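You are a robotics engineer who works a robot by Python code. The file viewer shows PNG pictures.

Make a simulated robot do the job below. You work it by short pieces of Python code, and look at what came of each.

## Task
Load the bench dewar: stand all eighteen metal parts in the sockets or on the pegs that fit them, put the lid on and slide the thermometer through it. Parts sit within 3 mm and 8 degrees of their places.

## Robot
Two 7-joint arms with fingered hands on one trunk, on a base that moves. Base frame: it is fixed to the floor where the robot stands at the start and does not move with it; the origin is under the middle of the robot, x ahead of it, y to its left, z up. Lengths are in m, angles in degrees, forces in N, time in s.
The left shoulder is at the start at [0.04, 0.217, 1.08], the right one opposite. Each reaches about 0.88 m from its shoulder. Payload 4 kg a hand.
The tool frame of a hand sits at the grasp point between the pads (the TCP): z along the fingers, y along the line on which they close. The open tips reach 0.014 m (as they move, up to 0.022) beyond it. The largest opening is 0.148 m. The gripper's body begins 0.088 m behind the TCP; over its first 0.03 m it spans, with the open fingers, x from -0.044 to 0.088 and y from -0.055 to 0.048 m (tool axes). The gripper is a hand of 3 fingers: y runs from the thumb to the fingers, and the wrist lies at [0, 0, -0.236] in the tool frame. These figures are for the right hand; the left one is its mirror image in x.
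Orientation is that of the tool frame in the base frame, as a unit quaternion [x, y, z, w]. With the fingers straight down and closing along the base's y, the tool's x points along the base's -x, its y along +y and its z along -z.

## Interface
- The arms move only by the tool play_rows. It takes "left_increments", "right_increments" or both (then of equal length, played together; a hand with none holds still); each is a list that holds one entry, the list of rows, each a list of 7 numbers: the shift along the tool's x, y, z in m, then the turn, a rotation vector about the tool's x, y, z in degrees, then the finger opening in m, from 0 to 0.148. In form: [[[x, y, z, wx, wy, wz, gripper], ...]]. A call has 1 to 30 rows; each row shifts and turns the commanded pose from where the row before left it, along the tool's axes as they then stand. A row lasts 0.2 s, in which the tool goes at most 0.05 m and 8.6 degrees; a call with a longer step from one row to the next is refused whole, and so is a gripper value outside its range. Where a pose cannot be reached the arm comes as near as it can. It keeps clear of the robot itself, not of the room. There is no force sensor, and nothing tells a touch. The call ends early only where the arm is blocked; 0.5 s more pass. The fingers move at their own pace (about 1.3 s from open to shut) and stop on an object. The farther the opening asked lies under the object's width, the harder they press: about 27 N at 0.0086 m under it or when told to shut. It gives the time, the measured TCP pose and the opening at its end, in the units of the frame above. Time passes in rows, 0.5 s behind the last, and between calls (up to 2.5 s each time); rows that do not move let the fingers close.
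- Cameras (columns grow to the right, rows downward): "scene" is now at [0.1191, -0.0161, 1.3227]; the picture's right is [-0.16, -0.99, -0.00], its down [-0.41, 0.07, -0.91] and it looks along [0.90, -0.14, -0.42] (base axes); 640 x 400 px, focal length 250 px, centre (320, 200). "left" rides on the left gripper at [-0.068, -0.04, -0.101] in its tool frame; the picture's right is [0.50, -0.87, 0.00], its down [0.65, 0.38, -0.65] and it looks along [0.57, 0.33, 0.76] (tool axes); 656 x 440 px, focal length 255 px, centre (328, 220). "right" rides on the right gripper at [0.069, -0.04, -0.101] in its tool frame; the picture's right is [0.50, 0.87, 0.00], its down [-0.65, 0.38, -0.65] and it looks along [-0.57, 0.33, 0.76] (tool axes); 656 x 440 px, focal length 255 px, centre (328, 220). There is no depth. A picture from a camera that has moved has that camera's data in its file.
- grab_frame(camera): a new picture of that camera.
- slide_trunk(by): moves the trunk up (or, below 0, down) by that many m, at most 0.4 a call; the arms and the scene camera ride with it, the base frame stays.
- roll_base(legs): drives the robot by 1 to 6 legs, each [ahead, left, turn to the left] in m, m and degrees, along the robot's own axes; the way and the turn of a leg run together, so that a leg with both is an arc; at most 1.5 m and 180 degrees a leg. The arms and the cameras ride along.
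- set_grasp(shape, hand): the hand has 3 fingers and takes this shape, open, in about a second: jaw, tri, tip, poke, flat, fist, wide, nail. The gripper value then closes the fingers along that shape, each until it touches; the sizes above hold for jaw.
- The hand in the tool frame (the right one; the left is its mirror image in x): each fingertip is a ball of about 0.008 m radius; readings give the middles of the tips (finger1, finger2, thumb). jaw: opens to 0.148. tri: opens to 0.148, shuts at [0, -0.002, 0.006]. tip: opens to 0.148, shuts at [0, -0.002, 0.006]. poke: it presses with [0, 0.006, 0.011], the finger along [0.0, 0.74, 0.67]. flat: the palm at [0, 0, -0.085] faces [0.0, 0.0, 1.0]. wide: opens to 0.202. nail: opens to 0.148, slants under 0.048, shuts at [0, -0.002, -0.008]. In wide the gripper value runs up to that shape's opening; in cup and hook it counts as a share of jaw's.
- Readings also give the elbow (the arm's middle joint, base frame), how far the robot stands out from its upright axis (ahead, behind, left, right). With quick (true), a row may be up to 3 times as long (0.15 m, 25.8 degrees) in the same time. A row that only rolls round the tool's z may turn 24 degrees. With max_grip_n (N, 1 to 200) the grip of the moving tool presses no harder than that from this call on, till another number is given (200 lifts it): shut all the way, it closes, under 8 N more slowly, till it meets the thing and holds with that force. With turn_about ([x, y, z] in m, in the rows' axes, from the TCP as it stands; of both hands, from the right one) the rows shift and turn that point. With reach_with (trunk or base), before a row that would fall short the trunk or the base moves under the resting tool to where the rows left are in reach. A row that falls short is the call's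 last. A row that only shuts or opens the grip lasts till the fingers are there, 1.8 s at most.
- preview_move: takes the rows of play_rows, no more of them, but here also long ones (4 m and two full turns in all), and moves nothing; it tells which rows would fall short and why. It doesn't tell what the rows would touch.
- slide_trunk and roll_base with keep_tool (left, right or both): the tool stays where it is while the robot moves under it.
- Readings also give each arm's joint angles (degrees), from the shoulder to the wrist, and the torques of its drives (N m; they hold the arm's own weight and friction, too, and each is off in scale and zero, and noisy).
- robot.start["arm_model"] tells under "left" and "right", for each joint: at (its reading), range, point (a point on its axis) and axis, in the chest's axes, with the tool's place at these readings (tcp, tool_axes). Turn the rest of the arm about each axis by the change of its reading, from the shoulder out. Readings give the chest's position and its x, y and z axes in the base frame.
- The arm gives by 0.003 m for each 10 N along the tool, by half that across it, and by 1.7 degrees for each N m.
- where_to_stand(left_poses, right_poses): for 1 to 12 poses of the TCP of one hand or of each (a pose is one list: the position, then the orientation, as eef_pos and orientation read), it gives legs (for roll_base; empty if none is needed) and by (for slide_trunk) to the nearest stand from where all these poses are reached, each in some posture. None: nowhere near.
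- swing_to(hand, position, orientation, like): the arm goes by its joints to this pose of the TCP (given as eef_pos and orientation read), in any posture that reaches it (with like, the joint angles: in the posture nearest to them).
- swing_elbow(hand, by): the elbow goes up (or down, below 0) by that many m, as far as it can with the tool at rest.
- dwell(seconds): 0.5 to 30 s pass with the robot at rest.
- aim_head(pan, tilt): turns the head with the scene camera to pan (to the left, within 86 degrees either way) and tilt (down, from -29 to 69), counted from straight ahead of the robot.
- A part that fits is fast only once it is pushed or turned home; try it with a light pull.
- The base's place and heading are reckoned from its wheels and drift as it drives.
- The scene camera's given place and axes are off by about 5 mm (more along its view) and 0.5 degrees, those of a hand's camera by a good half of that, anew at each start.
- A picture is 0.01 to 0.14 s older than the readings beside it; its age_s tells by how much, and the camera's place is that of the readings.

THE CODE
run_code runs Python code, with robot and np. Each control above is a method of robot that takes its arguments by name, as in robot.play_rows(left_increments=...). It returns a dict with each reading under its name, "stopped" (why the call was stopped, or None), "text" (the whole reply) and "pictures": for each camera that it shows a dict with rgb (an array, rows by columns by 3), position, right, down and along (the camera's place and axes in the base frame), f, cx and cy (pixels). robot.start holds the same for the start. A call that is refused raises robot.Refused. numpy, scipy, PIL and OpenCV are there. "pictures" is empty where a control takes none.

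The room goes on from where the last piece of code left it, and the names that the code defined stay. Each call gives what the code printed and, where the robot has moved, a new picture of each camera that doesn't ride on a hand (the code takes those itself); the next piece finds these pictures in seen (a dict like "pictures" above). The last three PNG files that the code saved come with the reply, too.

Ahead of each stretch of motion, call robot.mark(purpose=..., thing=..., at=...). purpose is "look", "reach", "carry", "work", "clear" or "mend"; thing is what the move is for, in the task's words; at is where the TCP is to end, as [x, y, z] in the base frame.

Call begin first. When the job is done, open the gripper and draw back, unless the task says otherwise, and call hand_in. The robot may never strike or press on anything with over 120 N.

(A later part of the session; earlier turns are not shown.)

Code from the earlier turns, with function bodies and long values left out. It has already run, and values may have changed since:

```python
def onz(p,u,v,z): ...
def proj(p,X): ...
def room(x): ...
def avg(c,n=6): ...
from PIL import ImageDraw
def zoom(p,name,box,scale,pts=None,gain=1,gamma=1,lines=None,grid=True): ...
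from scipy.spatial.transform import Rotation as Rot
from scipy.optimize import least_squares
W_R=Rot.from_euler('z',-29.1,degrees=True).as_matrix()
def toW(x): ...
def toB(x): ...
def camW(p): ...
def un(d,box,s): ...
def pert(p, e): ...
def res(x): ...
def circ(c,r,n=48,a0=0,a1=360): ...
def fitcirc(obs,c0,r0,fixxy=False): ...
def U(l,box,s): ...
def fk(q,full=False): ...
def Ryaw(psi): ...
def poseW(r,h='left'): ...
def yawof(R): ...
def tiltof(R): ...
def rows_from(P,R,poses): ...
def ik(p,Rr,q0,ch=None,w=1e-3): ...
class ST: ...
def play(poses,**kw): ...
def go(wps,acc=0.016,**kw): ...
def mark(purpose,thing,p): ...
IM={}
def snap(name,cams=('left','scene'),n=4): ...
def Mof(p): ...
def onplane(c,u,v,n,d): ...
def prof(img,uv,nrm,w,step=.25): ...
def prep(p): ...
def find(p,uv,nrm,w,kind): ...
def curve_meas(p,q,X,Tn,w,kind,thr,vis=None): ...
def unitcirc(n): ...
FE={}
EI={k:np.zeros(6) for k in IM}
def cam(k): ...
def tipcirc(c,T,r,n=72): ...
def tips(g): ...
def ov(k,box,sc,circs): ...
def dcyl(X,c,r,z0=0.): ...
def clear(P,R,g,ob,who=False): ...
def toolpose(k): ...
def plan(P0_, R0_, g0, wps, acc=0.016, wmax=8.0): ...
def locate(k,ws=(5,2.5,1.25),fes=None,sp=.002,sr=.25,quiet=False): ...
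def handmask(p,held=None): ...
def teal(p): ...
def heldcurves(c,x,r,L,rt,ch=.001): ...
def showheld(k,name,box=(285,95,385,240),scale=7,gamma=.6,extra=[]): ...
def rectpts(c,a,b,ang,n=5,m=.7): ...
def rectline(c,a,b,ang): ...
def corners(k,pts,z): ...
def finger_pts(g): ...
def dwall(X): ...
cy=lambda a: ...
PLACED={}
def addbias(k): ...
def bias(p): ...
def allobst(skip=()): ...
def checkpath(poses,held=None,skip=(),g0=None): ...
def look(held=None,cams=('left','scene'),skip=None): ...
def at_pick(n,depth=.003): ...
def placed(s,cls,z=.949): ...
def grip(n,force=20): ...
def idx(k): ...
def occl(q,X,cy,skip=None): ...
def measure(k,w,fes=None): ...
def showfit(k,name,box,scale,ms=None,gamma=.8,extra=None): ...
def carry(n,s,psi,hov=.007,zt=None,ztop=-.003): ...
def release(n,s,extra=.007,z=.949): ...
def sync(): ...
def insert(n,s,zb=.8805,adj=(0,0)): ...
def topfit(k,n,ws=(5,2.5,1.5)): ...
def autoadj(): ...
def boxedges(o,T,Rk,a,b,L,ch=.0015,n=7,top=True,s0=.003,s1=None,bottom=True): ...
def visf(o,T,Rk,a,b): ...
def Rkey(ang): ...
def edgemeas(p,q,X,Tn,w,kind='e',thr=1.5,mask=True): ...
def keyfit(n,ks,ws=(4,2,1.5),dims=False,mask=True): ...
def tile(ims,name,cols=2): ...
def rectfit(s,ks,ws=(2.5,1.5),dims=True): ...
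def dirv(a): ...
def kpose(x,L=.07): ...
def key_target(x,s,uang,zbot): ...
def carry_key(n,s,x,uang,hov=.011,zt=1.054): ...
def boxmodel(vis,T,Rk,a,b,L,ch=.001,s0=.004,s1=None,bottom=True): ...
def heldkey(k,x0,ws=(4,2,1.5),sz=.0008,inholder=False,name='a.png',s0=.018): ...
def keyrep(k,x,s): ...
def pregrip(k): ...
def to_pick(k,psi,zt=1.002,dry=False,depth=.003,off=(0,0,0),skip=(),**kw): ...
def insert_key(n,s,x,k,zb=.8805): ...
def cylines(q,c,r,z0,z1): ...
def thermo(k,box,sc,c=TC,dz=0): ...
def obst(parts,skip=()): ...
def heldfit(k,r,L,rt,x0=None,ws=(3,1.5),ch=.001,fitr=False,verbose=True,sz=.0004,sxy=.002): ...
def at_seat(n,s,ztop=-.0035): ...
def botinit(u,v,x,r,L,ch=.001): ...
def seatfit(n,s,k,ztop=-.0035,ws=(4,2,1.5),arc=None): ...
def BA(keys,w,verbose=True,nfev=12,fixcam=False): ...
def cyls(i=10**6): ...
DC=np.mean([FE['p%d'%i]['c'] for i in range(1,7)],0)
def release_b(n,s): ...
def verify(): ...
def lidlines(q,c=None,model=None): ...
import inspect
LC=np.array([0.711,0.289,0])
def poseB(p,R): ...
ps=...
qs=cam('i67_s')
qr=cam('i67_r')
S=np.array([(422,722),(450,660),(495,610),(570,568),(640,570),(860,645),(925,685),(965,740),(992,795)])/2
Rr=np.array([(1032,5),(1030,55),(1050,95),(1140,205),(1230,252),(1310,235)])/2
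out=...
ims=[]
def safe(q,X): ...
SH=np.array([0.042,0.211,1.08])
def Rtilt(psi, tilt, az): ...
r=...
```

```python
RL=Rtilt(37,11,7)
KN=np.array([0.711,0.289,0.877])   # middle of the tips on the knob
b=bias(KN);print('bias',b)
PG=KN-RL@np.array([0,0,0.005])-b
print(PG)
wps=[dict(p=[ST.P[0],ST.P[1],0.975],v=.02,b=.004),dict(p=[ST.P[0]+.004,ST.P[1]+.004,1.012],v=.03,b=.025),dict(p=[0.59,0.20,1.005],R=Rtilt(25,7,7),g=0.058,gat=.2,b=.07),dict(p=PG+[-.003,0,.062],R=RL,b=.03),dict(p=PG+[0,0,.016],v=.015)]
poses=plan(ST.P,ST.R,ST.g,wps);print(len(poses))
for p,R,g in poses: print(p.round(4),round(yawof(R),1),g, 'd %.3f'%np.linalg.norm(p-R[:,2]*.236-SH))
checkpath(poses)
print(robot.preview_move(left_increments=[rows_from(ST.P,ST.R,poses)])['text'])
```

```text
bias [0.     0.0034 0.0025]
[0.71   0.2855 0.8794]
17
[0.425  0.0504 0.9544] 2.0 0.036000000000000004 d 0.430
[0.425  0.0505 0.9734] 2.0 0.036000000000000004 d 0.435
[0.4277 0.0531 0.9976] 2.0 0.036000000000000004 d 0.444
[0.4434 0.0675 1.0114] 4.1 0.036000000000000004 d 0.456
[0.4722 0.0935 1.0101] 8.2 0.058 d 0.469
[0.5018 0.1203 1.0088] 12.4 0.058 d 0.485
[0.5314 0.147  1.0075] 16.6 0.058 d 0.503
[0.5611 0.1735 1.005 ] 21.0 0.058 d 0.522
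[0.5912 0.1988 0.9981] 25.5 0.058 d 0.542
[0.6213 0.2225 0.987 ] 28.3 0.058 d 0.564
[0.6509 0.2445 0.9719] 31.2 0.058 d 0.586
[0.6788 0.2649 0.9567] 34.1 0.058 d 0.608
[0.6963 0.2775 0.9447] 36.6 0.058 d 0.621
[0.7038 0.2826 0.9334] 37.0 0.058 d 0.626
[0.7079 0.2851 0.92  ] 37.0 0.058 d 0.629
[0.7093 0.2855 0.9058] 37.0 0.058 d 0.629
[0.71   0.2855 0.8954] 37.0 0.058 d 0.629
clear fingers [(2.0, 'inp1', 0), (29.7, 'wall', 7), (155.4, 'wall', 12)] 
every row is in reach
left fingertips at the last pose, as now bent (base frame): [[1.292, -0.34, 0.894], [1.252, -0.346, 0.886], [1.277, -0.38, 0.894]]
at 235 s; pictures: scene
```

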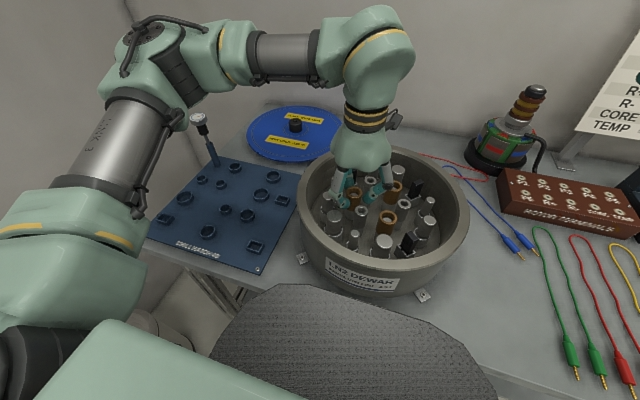

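```python
mark('reach','lid',PG+b)
play(poses)
snap('i68',('left','scene','right'),4)
for k in ['i68_l','i68_s','i68_r']: EI[k]=np.zeros(6)
for k in ['i68_l','i68_s']:
    try: IM[k]['ms']=locate(k)
    except Exception as e: print(k,e)
q=cam('i68_l');zoom(IM['i68_l'],'a.png',(0,0,656,440),2,gamma=.7,lines=lidlines(q))
zoom(IM['i68_s'],'b.png',(280,120,500,300),6,gamma=.7)
P,R=toolpose('i68_l');print(P,P-ST.P,np.degrees(Rot.from_matrix(R@ST.R.T).as_rotvec()))
```

```text
rows 17 t 239.9 stop None P [0.7118 0.287  0.8967] err mm [1.8 1.5 1.3] yaw 37.0 rot err [-0.06  0.11  0.04] grip 0.057 q [96.0, 23.7, -94.2, 39.6, -119.8, 99.6, -67.6] chest z 1.0795
i68_l need at least one array to concatenate
i68_s EI [ 0.5 -0.7 -0. ] [-0.11 -0.05  0.02] n 20 536 mad 0.14
[0.7109 0.2897 0.8975] [0.0009 0.0042 0.0021] [-0.1266 -0.0027 -0.0067]
at 240 s; pictures: scene, a.png, b.png
```

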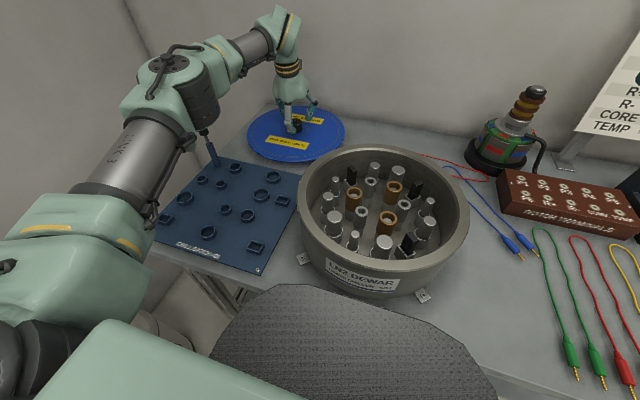

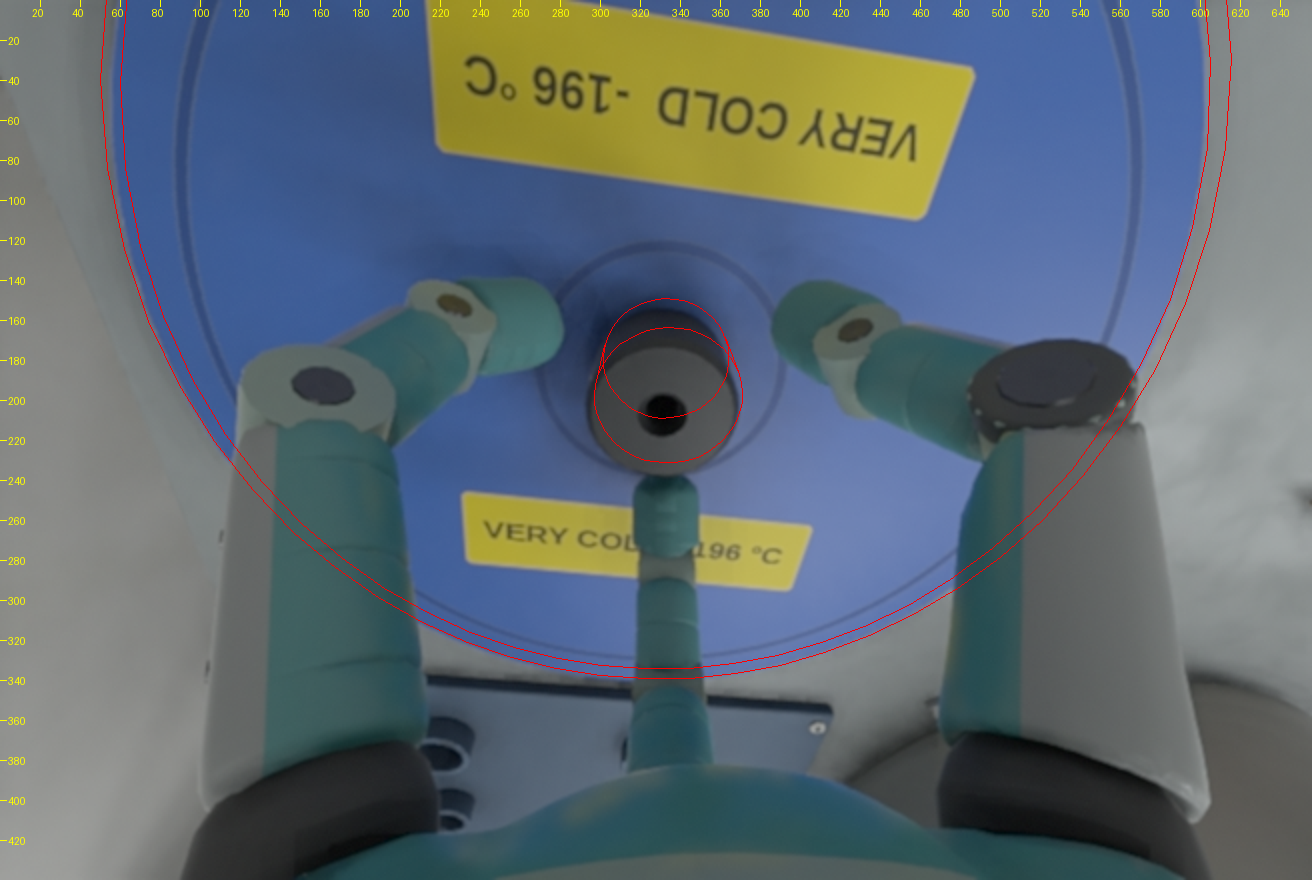

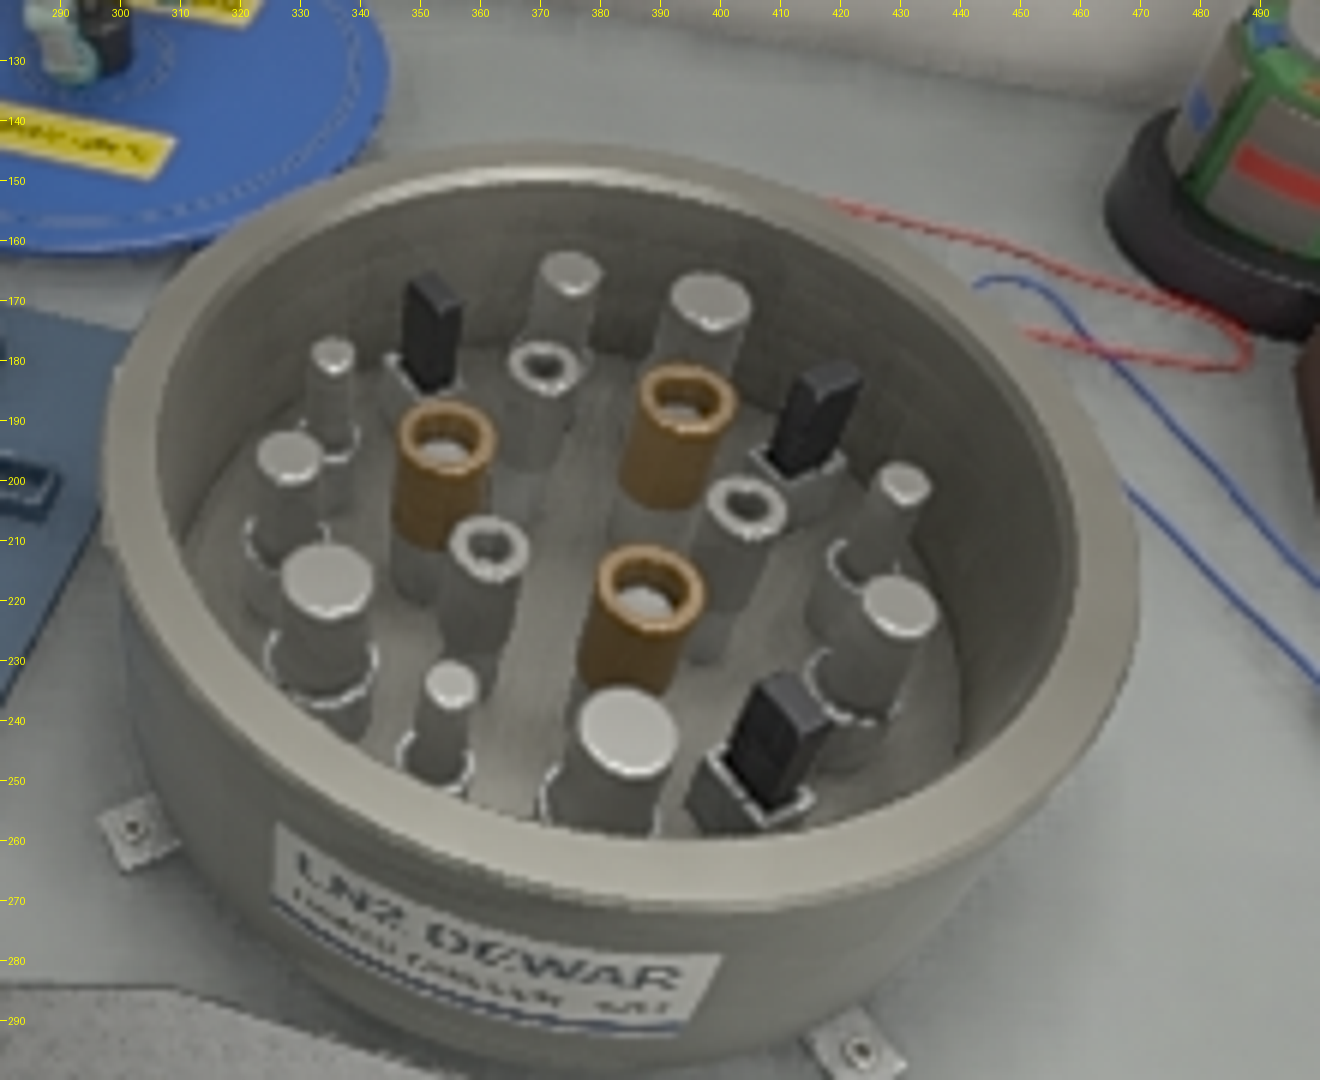

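```python
print(PLACED)
q=cam('i68_s')
L=[]
for s,(c,r) in PLACED.items():
    c0=FE[s]['c'] if s in FE else c
    L.append(proj(q,circ([c0[0],c0[1],c[2]],r)))
zoom(IM['i68_s'],'a.png',(310,150,450,270),9,gamma=.7,lines=L)
zoom(IM['i68_l'],'b.png',(260,110,400,250),8,gamma=.5)
print({k:(v['c'].round(4),v['cls'],v['kind']) for k,v in FE.items()})
```

```text
{'B': (array([0.4042, 0.097 , 0.949 ]), 0.011), 'C': (array([0.3623, 0.0734, 0.949 ]), 0.014), 'K': (array([0.517 , 0.0302, 0.949 ]), 0.011), 'D': (array([0.3369, 0.0323, 0.949 ]), 0.008), 'E': (array([ 0.337 , -0.0159,  0.949 ]), 0.014), 'A': (array([0.4517, 0.0969, 0.949 ]), 0.008), 'L': (array([0.4932, 0.0725, 0.949 ]), 0.0115), 'F': (array([ 0.3606, -0.0577,  0.949 ]), 0.0115), 'J': (array([ 0.5164, -0.0176,  0.949 ]), 0.014), 'G': (array([ 0.402 , -0.0821,  0.949 ]), 0.011), 'H': (array([ 0.4501, -0.0826,  0.949 ]), 0.008), 'I': (array([ 0.4919, -0.0591,  0.949 ]), 0.0115), 'p2': (array([0.4662, 0.0297, 0.949 ]), 0.0112), 'p6': (array([0.3868, 0.0307, 0.949 ]), 0.0112), 'p4': (array([ 0.4257, -0.0386,  0.949 ]), 0.0112), 'p3': (array([ 0.4657, -0.0161,  0.949 ]), 0.0148), 'p5': (array([ 0.3863, -0.0152,  0.949 ]), 0.0148), 'p1': (array([0.4268, 0.0532, 0.949 ]), 0.0148)}
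{'A': (array([0.4512, 0.0966, 0.9087]), 'sS', 'r'), 'B': (array([0.4031, 0.0971, 0.9087]), 'sM', 'r'), 'B1': (array([0.4472, 0.3165, 0.8969]), 'B', '-'), 'B2': (array([0.3175, 0.372 , 0.8968]), 'B', '-'), 'B3': (array([0.314 , 0.2639, 0.8968]), 'B', '-'), 'C': (array([0.3614, 0.0736, 0.9086]), 'sL', 'r'), 'D': (array([0.3368, 0.0323, 0.9087]), 'sS', 'r'), 'G': (array([ 0.4012, -0.0821,  0.9088]), 'sM', 'r'), 'H': (array([ 0.4492, -0.0826,  0.9088]), 'sS', 'r'), 'J': (array([ 0.5156, -0.0179,  0.9087]), 'sL', 'r'), 'K': (array([0.5161, 0.0302, 0.9087]), 'sM', 'r'), 'L1': (array([0.3709, 0.428 , 0.9269]), 'L', '-'), 'L2': (array([0.497 , 0.265 , 0.9268]), 'L', '-'), 'M3': (array([0.306 , 0.3208, 0.9269]), 'M', '-'), 'S1': (array([0.4347, 0.4273, 0.9268]), 'S', '-'), 'S2': (array([0.4344, 0.3738, 0.9269]), 'S', '-'), 'S3': (array([0.3698, 0.3201, 0.9269]), 'S', '-'), 'V1': (array([0.4928, 0.3203, 0.8968]), 'V', '-'), 'V2': (array([0.5003, 0.2191, 0.8968]), 'V', '-'), 'V3': (array([0.4142, 0.3328, 0.8968]), 'V', '-'), 'p1': (array([0.4268, 0.0532, 0.937 ]), 'pB', '-'), 'p2': (array([0.4662, 0.0297, 0.9369]), 'pV', '-'), 'p3': (array([ 0.4657, -0.0161,  0.937 ]), 'pB', '-'), 'p4': (array([ 0.4257, -0.0386,  0.937 ]), 'pV', '-'), 'p5': (array([ 0.3863, -0.0152,  0.937 ]), 'pB', '-'), 'p6': (array([0.3868, 0.0307, 0.937 ]), 'pV', '-'), 'M1': (array([0.4982, 0.3727, 0.9269]), 'M', '-'), 'E': (array([ 0.3363, -0.0158,  0.9087]), 'sL', 'r'), 'M2': (array([0.3693, 0.2661, 0.9269]), 'M', '-'), 'L3': (array([0.433 , 0.2658, 0.9268]), 'L', '-'), 'hS1': (array([0.435 , 0.4274, 0.8689]), 'hS', 'r'), 'hS2': (array([0.4345, 0.374 , 0.8689]), 'hS', 'r'), 'hS3': (array([0.3699, 0.3205, 0.8689]), 'hS', 'r'), 'hM1': (array([0.4978, 0.3739, 0.8689]), 'hM', 'r'), 'hM2': (array([0.3694, 0.2667,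 0.869 ]), 'hM', 'r'), 'hM3': (array([0.3063, 0.3211, 0.8689]), 'hM', 'r'), 'hL1': (array([0.371 , 0.4281, 0.8689]), 'hL', 'r'), 'hL2': (array([0.4975, 0.2655, 0.8689]), 'hL', 'r'), 'hL3': (array([0.4335, 0.266 , 0.869 ]), 'hL', 'r'), 'tA': (array([0.4508, 0.0963, 0.9486]), 'tS', '-'), 'tB': (array([0.4033, 0.0967, 0.9486]), 'tM', '-'), 'tC': (array([0.3612, 0.0726, 0.9486]), 'tL', '-'), 'tD': (array([0.3368, 0.0315, 0.9486]), 'tS', '-'), 'tE': (array([ 0.3367, -0.0162,  0.9485]), 'tL', '-'), 'tG': (array([ 0.4012, -0.0827,  0.9486]), 'tM', '-'), 'tH': (array([ 0.4494, -0.0826,  0.9486]), 'tS', '-'), 'tJ': (array([ 0.5158, -0.0181,  0.9486]), 'tL', '-'), 'tK': (array([0.5157, 0.0297, 0.9486]), 'tM', '-'), 'tp2': (array([0.4662, 0.0297, 0.9488]), 'uV', '-'), 'tp6': (array([0.3868, 0.0307, 0.9488]), 'uV', '-'), 'tp4': (array([ 0.4257, -0.0386,  0.9488]), 'uV', '-'), 'tp3': (array([ 0.4657, -0.0161,  0.9488]), 'uB', '-'), 'tp5': (array([ 0.3863, -0.0152,  0.9488]), 'uB', '-'), 'tp1': (array([0.4268, 0.0532, 0.9488]), 'uB', '-')}
at 240 s; pictures: a.png, b.png
```

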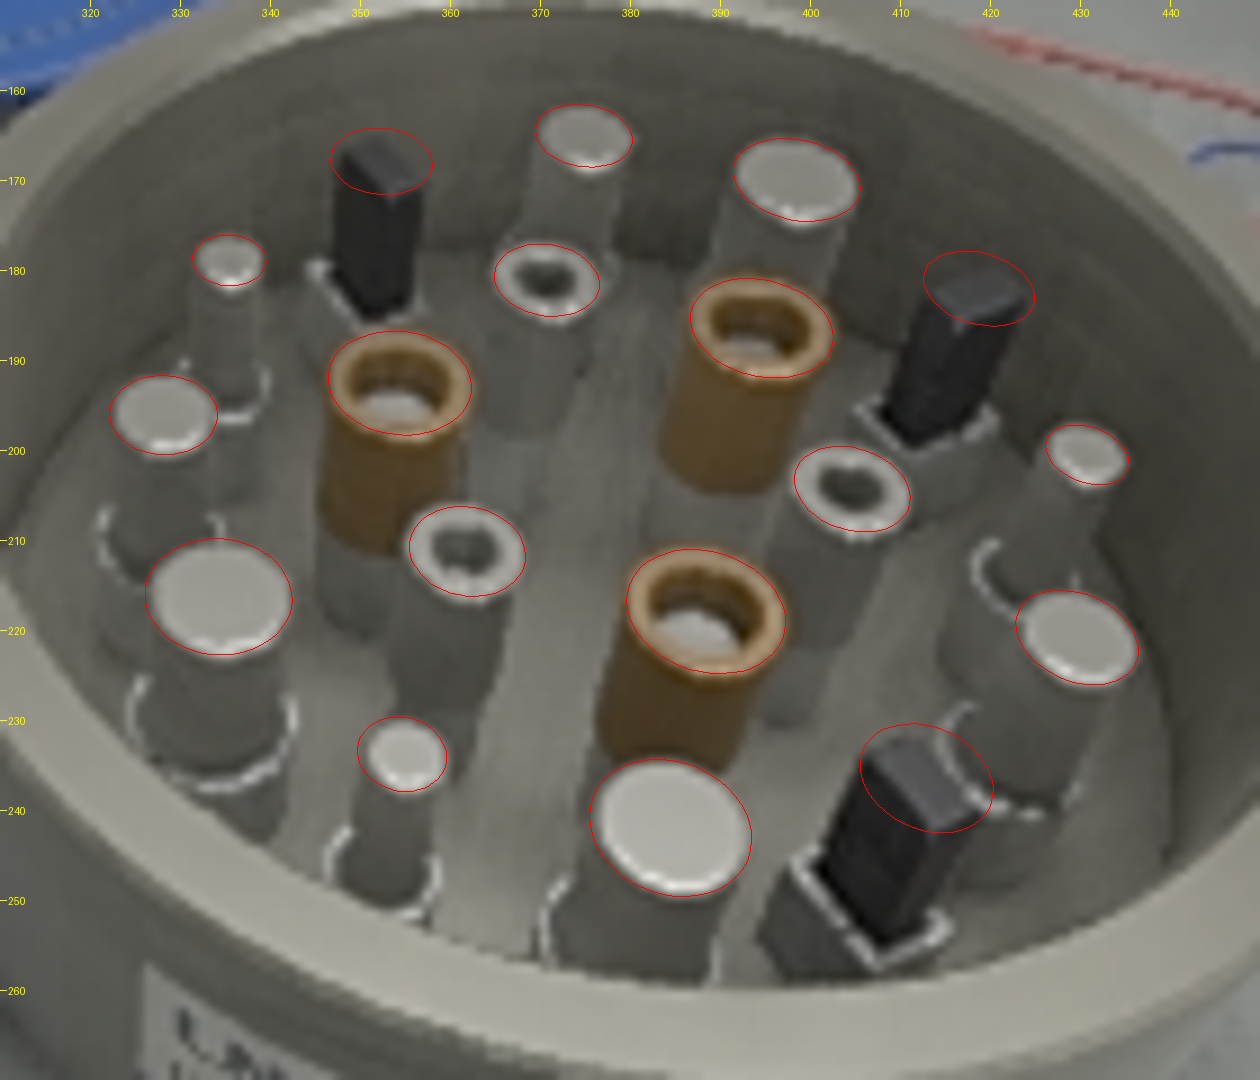

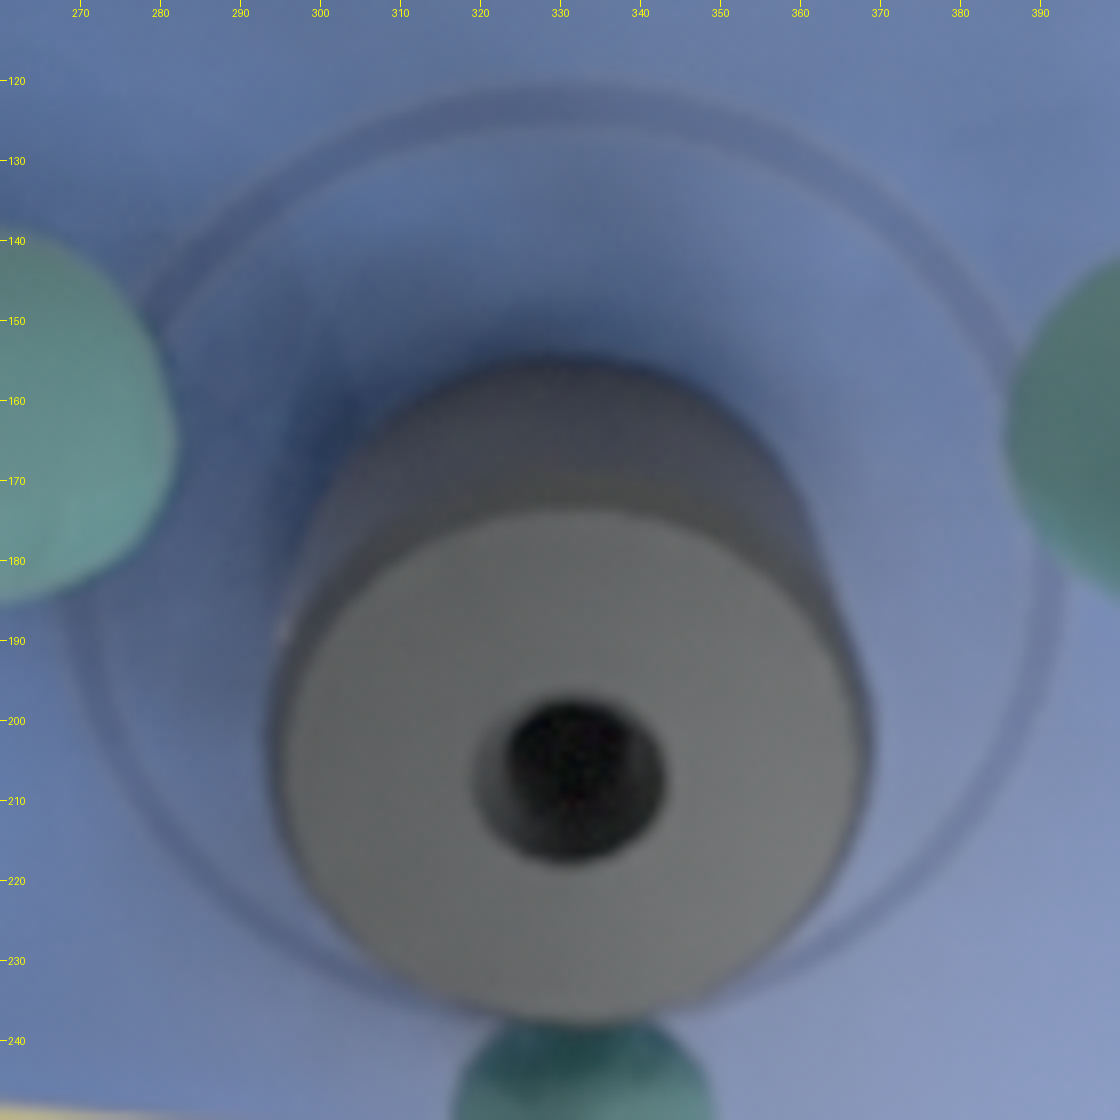

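```python
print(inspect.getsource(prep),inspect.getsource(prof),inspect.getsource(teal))
def find2(p,uv,n,w,kind):
    # 'b': blueness falls outward; 'd': dark ridge; else as find
    if kind=='b':
        a=np.asarray(p['rgb'],float);bl=(a[...,2]-a[...,0]);pp=p.setdefault('_bl',{'rgb':np.repeat((bl+100)[...,None],3,2)})
        return find(pp,uv,n,w,'-')
    if kind=='d':
        pp=p.setdefault('_inv',{'rgb':255-np.asarray(p['rgb'],float)})
        return find(pp,uv,n,w,'r')
    return find(p,uv,n,w,kind)
from scipy import ndimage as ndi
def armmask(p):
    if '_am' in p: return p['_am']
    a=np.asarray(p['rgb'],float)
    m=(a[...,1]>a[...,0]*1.08+2)&(a[...,1]>a[...,2]*0.97)
    p['_am']=ndi.binary_dilation(ndi.binary_opening(m,iterations=1),iterations=3);return p['_am']
def bluemask(p):
    a=np.asarray(p['rgb'],float);return (a[...,2]>1.28*a[...,0]+3)&(a[...,2]>1.15*a[...,1])
TH=np.radians(np.arange(0,360,3.));U3=np.stack([np.cos(TH),np.sin(TH),0*TH],1);T3=np.stack([-np.sin(TH),np.cos(TH),0*TH],1)
def lidmeas(k,c,R,model,w,names=None):
    p=IM[k];q=cam(k);out=[];am=armmask(p);bm=bluemask(p);H,Wd=am.shape
    def at(m,uv): return m[np.clip(uv[:,1].astype(int),0,H-1),np.clip(uv[:,0].astype(int),0,Wd-1)]
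    for name,(r,z,kind,thr) in model.items():
        if names and name not in names: continue
        X=c+(U3*r+[0,0,z])@R.T;front=(X-q['position'])@q['along']>.03
        uv=proj(q,X);d=proj(q,X+T3@R.T*1e-4)-uv;d/=np.linalg.norm(d,axis=1)[:,None]+1e-12;n=np.stack([d[:,1],-d[:,0]],1)
        o=proj(q,X+U3@R.T*1e-4)-uv;n*=np.sign((n*o).sum(1))[:,None]
        off,s=find2(p,np.clip(uv,-50,800),n,w,kind);m=uv+n*off[:,None]
        ok=front&(s>thr)&~at(am,m)
        if name in('edge',): ok&=at(bm,m-n*2.5)&~at(bm,m+n*3)
        if name in('ring1','ring2'): ok&=at(bm,m-n*4)&at(bm,m+n*4)
        if ok.sum()>5: out.append((name,U3[ok],m[ok],n[ok]))
    return out
# first guess by back-projection
q=cam('i68_l')
for nm,pts,z in [('top',[(331,173.5),(331,237.7),(295.7,206),(366.7,206)],.890),('hole',[(331,196.7),(331,218.2),(319,207),(343.5,207)],.890),('ring1',[(331,123),(270,180),(391,180)],.863),('ring2',[(90,80),(567.5,80),(290,326)],.863),('edge',[(56,50),(601,50),(300,338)],.863),('foot',[(331,154.5)],.863)]:
    print(nm,[onz(q,u,v,z)[:2].round(4).tolist() for u,v in pts])
```

```text
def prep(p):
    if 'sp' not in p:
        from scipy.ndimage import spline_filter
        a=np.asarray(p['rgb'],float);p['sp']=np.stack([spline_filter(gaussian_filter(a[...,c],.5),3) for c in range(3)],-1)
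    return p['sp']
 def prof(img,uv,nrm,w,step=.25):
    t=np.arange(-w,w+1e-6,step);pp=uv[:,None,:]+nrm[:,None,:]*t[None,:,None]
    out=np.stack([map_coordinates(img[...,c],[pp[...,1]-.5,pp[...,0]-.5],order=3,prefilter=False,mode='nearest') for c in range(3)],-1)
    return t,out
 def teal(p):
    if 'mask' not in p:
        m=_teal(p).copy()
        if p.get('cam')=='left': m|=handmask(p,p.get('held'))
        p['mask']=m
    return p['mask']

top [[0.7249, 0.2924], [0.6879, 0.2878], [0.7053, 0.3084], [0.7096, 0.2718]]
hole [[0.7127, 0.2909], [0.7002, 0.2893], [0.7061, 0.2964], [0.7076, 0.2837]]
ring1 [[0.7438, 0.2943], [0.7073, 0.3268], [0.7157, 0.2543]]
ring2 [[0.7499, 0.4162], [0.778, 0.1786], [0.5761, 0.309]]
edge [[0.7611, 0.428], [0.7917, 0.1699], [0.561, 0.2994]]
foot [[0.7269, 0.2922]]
at 240 s; pictures: none, as the robot has not moved
```

```python
def mk(x): return {'edge':(x[3],0,'b',4),'ring1':(x[4],0,'d',1.5),'ring2':(x[5],0,'d',1.5),'top':(x[6],x[8],'-',1.2),'hole':(x[7],x[8],'+',3)}
x=np.array([0.7085,0.290,0.863,0.148,0.0365,0.1315,0.0183,0.0063,0.029,0,0,0,0,0,0]);x0=x.copy()
EI['i68_l']=np.zeros(6)
views={'i68_l':None,'i64_s':['edge'],'i67_s':['edge'],'i68_s':['edge'],'i67_r':['edge'],'i55_l':['edge','ring2'],'i34_l':['edge','ring2'],'i47_l':['edge']}
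for w in (5,3,2,1.5):
    ms={}
    for k,names in views.items():
        M=mk(x)
        if k=='i68_l' and w==5: M['top']=(x[6],x[8],'-',2.5)
        ms[k]=lidmeas(k,x[:3],np.eye(3),M,w if k.endswith('_l') else min(w,2.5),names)
    def f(x,ret=False):
        EI['i68_l']=x[9:15];M=mk(x);res=[x[9:15]/np.array([.0015]*3+[np.radians(.2)]*3)];info={}
        for k in ms:
            q=cam(k)
            for name,u,uv,n in ms[k]:
                d=((proj(q,x[:3]+u*M[name][0]+[0,0,M[name][1]])-uv)*n).sum(1);info[k,name]=(len(d),round(float(np.median(d)),2),round(float(np.median(abs(d))),2))
                d=d/(.3*max(1,w/2));res.append(np.sign(d)*np.sqrt(np.log1p(d*d))*.6)
        return info if ret else np.concatenate(res)
    x=least_squares(f,x,x_scale=1e-3).x
print(x[:9].round(4),(x[9:12]*1e3).round(1),np.degrees(x[12:]).round(2));print(f(x,True))
LX=x.copy();LMOD=mk(x)
def showlid(k,c,R,name,box=None,sc=2,ms=None,model=None):
    q=cam(k);H,Wd=IM[k]['rgb'].shape[:2];L=[]
    for nm,(r,z,_,_) in (model or LMOD).items():
        X=c+(circ([0,0,z],r,120))@R.T;ok=(X-q['position'])@q['along']>.03;L.append(proj(q,X[ok]))
    box=box or (0,0,Wd,H)
    im=zoom(IM[k],None,box,sc,gamma=.7,lines=[l for l in L if len(l)>1])
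    if ms:
        d=ImageDraw.Draw(im)
        for _,_,uv,_ in ms:
            for u,v in uv: d.ellipse([(u-box[0])*sc-1.5,(v-box[1])*sc-1.5,(u-box[0])*sc+1.5,(v-box[1])*sc+1.5],fill='yellow')
    if name: im.save(name)
    return im
showlid('i68_l',x[:3],np.eye(3),'a.png',ms=ms['i68_l'])
showlid('i64_s',x[:3],np.eye(3),'b.png',(235,95,360,175),9,ms=ms['i64_s'])
P,R=toolpose('i68_l');print(P,P-ST.P,np.degrees(Rot.from_matrix(R@ST.R.T).as_rotvec()))
```

```text
[0.7091 0.2887 0.8627 0.1487 0.0376 0.1327 0.0182 0.0063 0.0291] [ 1.4 -1.3 -1.5] [0.02 0.1  0.03]
{('i68_l', 'edge'): (55, 0.15, 0.19), ('i68_l', 'ring1'): (73, 0.05, 0.19), ('i68_l', 'ring2'): (56, -0.63, 0.63), ('i68_l', 'top'): (108, 0.0, 0.14), ('i68_l', 'hole'): (114, 0.01, 0.12), ('i64_s', 'edge'): (120, 0.05, 0.26), ('i67_s', 'edge'): (98, -0.1, 0.29), ('i68_s', 'edge'): (109, -0.0, 0.23), ('i67_r', 'edge'): (59, -0.27, 0.28), ('i55_l', 'edge'): (18, 0.03, 0.26), ('i55_l', 'ring2'): (17, 0.12, 0.72), ('i34_l', 'edge'): (22, 0.0, 0.13), ('i34_l', 'ring2'): (15, 0.18, 0.43), ('i47_l', 'edge'): (14, -0.41, 0.41)}
[0.713  0.2883 0.8981] [0.0029 0.0028 0.0027] [-0.2196 -0.0392  0.019 ]
at 240 s; pictures: a.png, b.png
```

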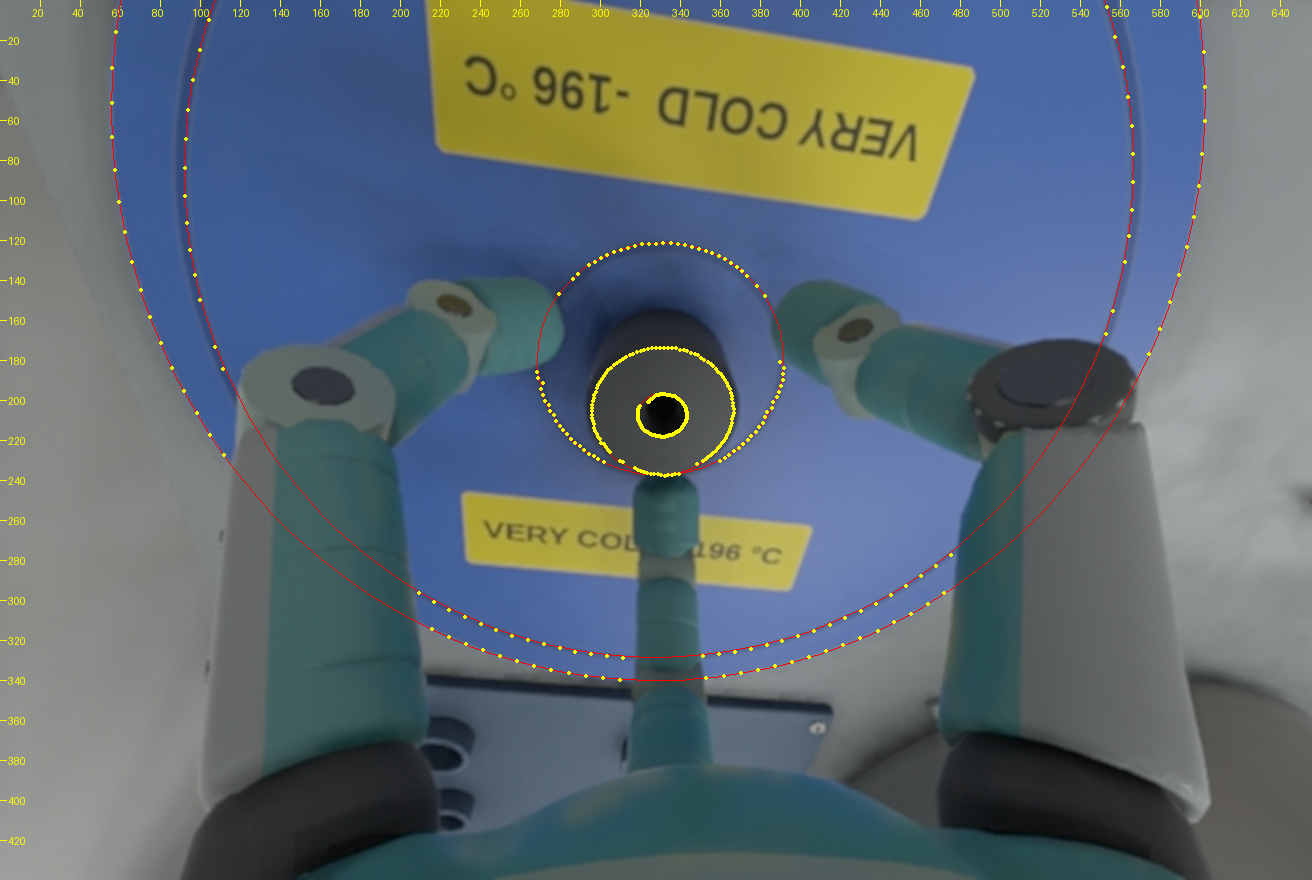

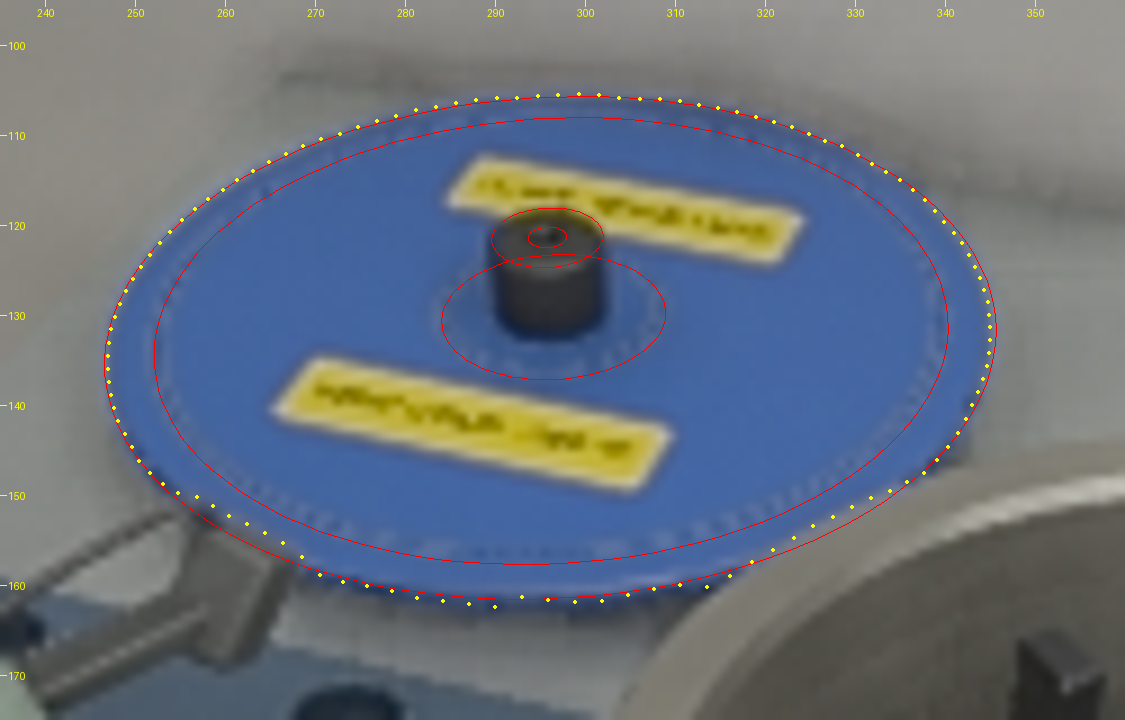

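```python
P,R=toolpose('i68_l');bL=P-ST.P
tgt=np.array([LX[0],LX[1],0.880])-RL@np.array([0,0,0.005])
PG=tgt-bL;print(PG-ST.P)
mark('reach','lid',tgt)
poses=plan(ST.P,ST.R,ST.g,[dict(p=PG+[0,0,.008],v=.009,b=.004),dict(p=PG,v=.007)])
poses+=[(PG,RL,0.058),(PG,RL,0.027)]
play(poses,max_grip_n=30)
mark('carry','lid',tgt+[-.002,-.001,.025])
go([dict(p=PG+[-.002,-.001,.025],v=.009)],acc=.008)
snap('i69',('left','scene','right'),4)
for k in ['i69_l','i69_s','i69_r']: EI[k]=np.zeros(6)
locate('i69_s')
c=LX[:3]+[-.002,-.001,.025]
showlid('i69_l',c,np.eye(3),'a.png');showlid('i69_s',c,np.eye(3),'b.png',(235,85,360,175),9)
print(ST.last['left_fingertips'],ST.last['left_joint torques'])
```

```text
[-0.0048  0.0003 -0.0132]
rows 4 t 242.1 stop None P [0.7057 0.2898 0.8849] err mm [0.5 4.  2.7] yaw 37.0 rot err [-0.06  0.11  0.04] grip 0.0345 q [94.9, 25.6, -93.9, 43.7, -120.2, 98.3, -64.7] chest z 1.0795
rows 4 t 243.3 stop None P [0.7047 0.2886 0.908 ] err mm [1.4 3.9 0.8] yaw 37.0 rot err [-0.22  0.14  0.03] grip 0.0341 q [97.4, 25.6, -94.7, 44.0, -119.9, 100.7, -65.7] chest z 1.0795
i69_s EI [ 0.3 -0.5  0.2] [-0.09 -0.01  0.01] n 21 545 mad 0.15
[[-0.0223, 0.0126, 0.0048], [0.0186, 0.0126, 0.0049], [-0.0002, -0.025, 0.0069]] [17.62, 0.09, 3.95, -0.06, -0.22, -0.12, -0.08]
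at 243 s; pictures: scene, a.png, b.png
```

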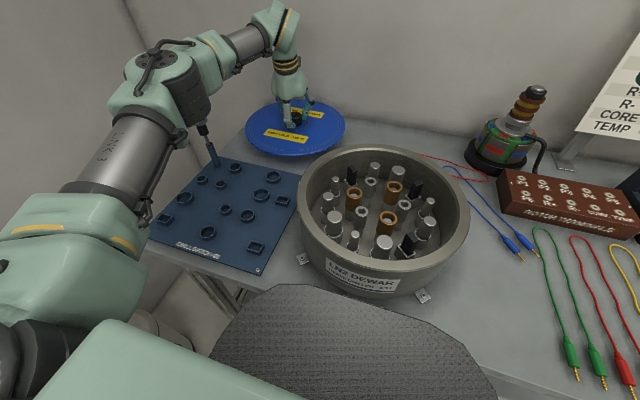

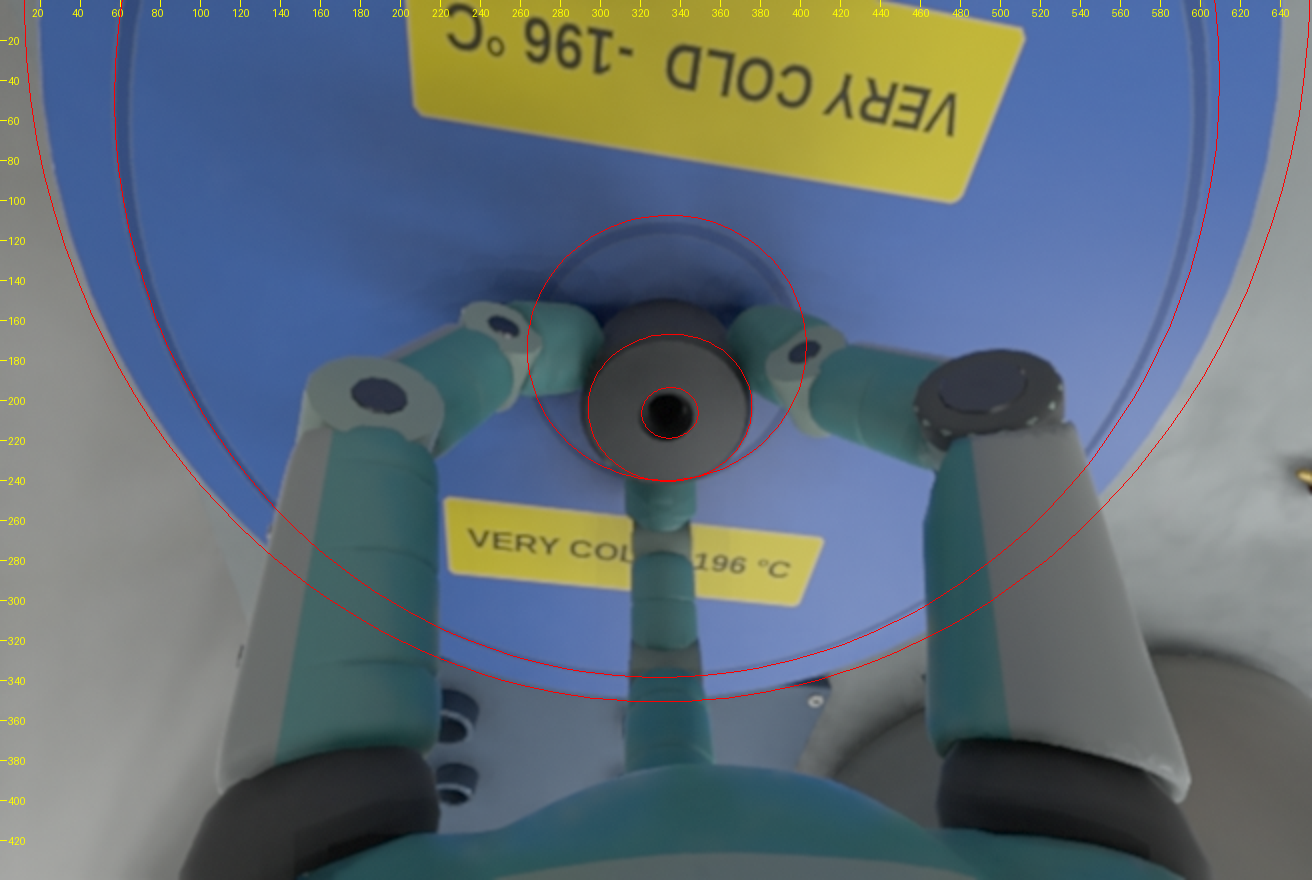

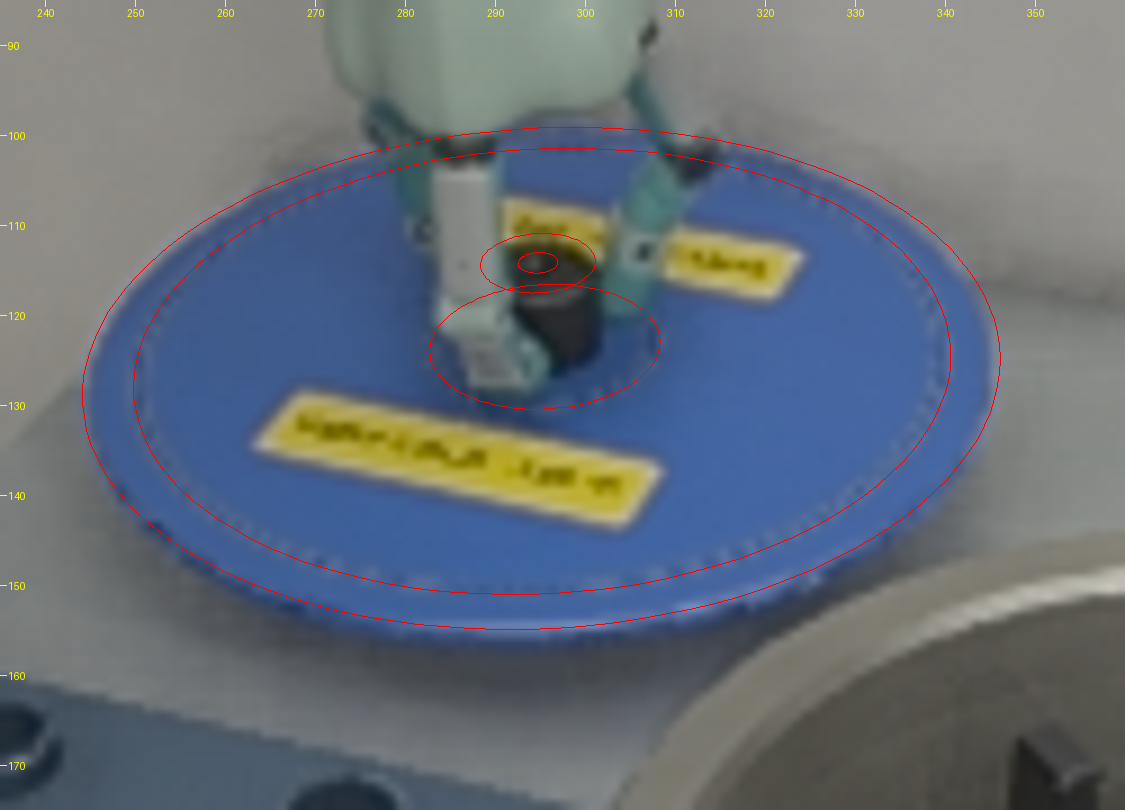

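```python
def lidmeas(k,c,R,model,w,names=None):
    p=IM[k];q=cam(k);out=[];am=armmask(p);bm=bluemask(p);H,Wd=am.shape
    def at(m,uv): return m[np.clip(uv[:,1].astype(int),0,H-1),np.clip(uv[:,0].astype(int),0,Wd-1)]
    for name,(r,z,kind,thr) in model.items():
        if names and name not in names: continue
        X=c+(U3*r+[0,0,z])@R.T;front=(X-q['position'])@q['along']>.03
        uv=proj(q,X);d=proj(q,X+T3@R.T*1e-4)-uv;d/=np.linalg.norm(d,axis=1)[:,None]+1e-12;n=np.stack([d[:,1],-d[:,0]],1)
        o=proj(q,X+U3@R.T*1e-4)-uv;n*=np.sign((n*o).sum(1))[:,None]
        off,s=find2(p,np.clip(uv,-50,800),n,w,kind);m=uv+n*off[:,None]
        ok=front&(s>thr)&~at(am,m)
        if name=='edge':
            ok&=at(bm,m-n*2.5)&~at(bm,m+n*3)
            ok&=((q['position']-X)*(U3@R.T)).sum(1)<0.02   # only where the side wall is not seen
        if name[0]=='r': ok&=at(bm,m-n*6)&at(bm,m+n*6)
        if ok.sum()>5: out.append((name,U3[ok],m[ok],n[ok]))
    return out
def mk(x): return {'edge':(x[3],0,'b',4),'r1i':(x[4],0,'-',1.5),'r2i':(x[5],0,'-',1.5),'top':(x[6],x[8],'-',1.2),'hole':(x[7],x[8],'+',3),'r1o':(x[15],0,'+',1.5),'r2o':(x[16],0,'+',1.5)}
x=np.concatenate([LX[:15],[0.0382,0.1355]]);x[4]=.0355;x[5]=.1322
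views={'i68_l':None,'i64_s':['edge'],'i67_s':['edge'],'i68_s':['edge'],'i67_r':['edge'],'i55_l':['edge','r2i','r2o'],'i34_l':['edge','r2i','r2o'],'i47_l':['edge']}
for w in (2.5,2,1.5):
    ms={k:lidmeas(k,x[:3],np.eye(3),mk(x),w,names) for k,names in views.items()}
    x=least_squares(f,x,x_scale=1e-3).x
print(x[:9].round(4),x[15:].round(4),(x[9:12]*1e3).round(1),np.degrees(x[12:15]).round(2));print(f(x,True))
LX=x.copy();LMOD=mk(x)
def Rn(t): return Rot.from_rotvec([-t[1],t[0],0]).as_matrix()   # normal leans by t (rad) toward x,y
def lidfit(ks,c0,t0=(0,0),ws=(10,6,3,1.5),fixt=False,quiet=False):
    y=np.array([*c0,*t0],float)
    for w in ws:
        ms={k:lidmeas(k,y[:3],Rn(y[3:]),LMOD,w if k.endswith('_l') else min(w,4),(['edge','hole','top'] if w>6 else None) if k.endswith('_l') else ['edge']) for k in ks}
        def g(y,ret=False):
            res=[(y[3:]-t0)/np.radians(.02 if fixt else 5),(y[:3]-c0)/.02];info={}
            for k in ms:
                q=cam(k)
                for name,u,uv,n in ms[k]:
                    d=((proj(q,y[:3]+(u*LMOD[name][0]+[0,0,LMOD[name][1]])@Rn(y[3:]).T)-uv)*n).sum(1);info[k[-1]+name]=(len(d),round(float(np.median(abs(d))),2))
                    d=d/(.3*max(1,w/2));res.append(np.sign(d)*np.sqrt(np.log1p(d*d))*.6)
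            return info if ret else np.concatenate(res)
        y=least_squares(g,y,x_scale=1e-3).x
    if not quiet: print(ks,'c',y[:3].round(4),'tilt',np.degrees(y[3:]).round(2),g(y,True))
    return y[:3],y[3:],ms
c,t,ms=lidfit(['i69_l'],LX[:3]+[-.002,-.001,.021])
showlid('i69_l',c,Rn(t),'a.png',ms=ms['i69_l'])
P,R=toolpose('i69_l');print('tool',P,P-ST.P,'lid in tool',R.T@(c-P),R.T@Rn(t)[:,2],'lid-tool W',c-P)
c2,t2,_=lidfit(['i69_s','i69_r'],c,t,ws=(3,2,1.5))
```

```text
[0.709  0.2888 0.8628 0.1486 0.0359 0.1322 0.0183 0.0063 0.0281] [0.0385 0.1347] [ 1.3 -1.9 -1.7] [-0.13  0.11  0.04]
{('i68_l', 'edge'): (55, 0.09, 0.15), ('i68_l', 'r1i'): (74, 0.01, 0.08), ('i68_l', 'r2i'): (58, 0.0, 0.06), ('i68_l', 'top'): (108, 0.0, 0.15), ('i68_l', 'hole'): (114, 0.0, 0.12), ('i68_l', 'r1o'): (76, -0.0, 0.13), ('i68_l', 'r2o'): (57, -0.08, 0.11), ('i64_s', 'edge'): (69, -0.04, 0.19), ('i67_s', 'edge'): (62, -0.08, 0.25), ('i68_s', 'edge'): (59, 0.05, 0.19), ('i67_r', 'edge'): (37, -0.6, 0.6), ('i55_l', 'edge'): (14, 0.17, 0.22), ('i55_l', 'r2i'): (9, 0.75, 0.75), ('i55_l', 'r2o'): (9, 0.95, 0.95), ('i34_l', 'edge'): (22, 0.03, 0.14), ('i47_l', 'edge'): (14, -0.49, 0.49)}
['i69_l'] c [0.7044 0.2882 0.885 ] tilt [-0.2  -0.21] {'ledge': (40, 0.32), 'lr1i': (57, 0.1), 'lr2i': (60, 0.08), 'ltop': (99, 0.17), 'lhole': (115, 0.12), 'lr1o': (65, 0.11), 'lr2o': (58, 0.1)}
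tool [0.7024 0.2876 0.9072] [-0.0008  0.0029  0.0001] lid in tool [0.0017 0.0015 0.0223] [-0.1587 -0.0977 -0.9825] lid-tool W [ 0.002   0.0006 -0.0223]
['i69_s', 'i69_r'] c [0.7102 0.2903 0.8805] tilt [-2.26 -0.79] {'sedge': (54, 0.09), 'redge': (29, 0.13)}
at 243 s; pictures: a.png
```

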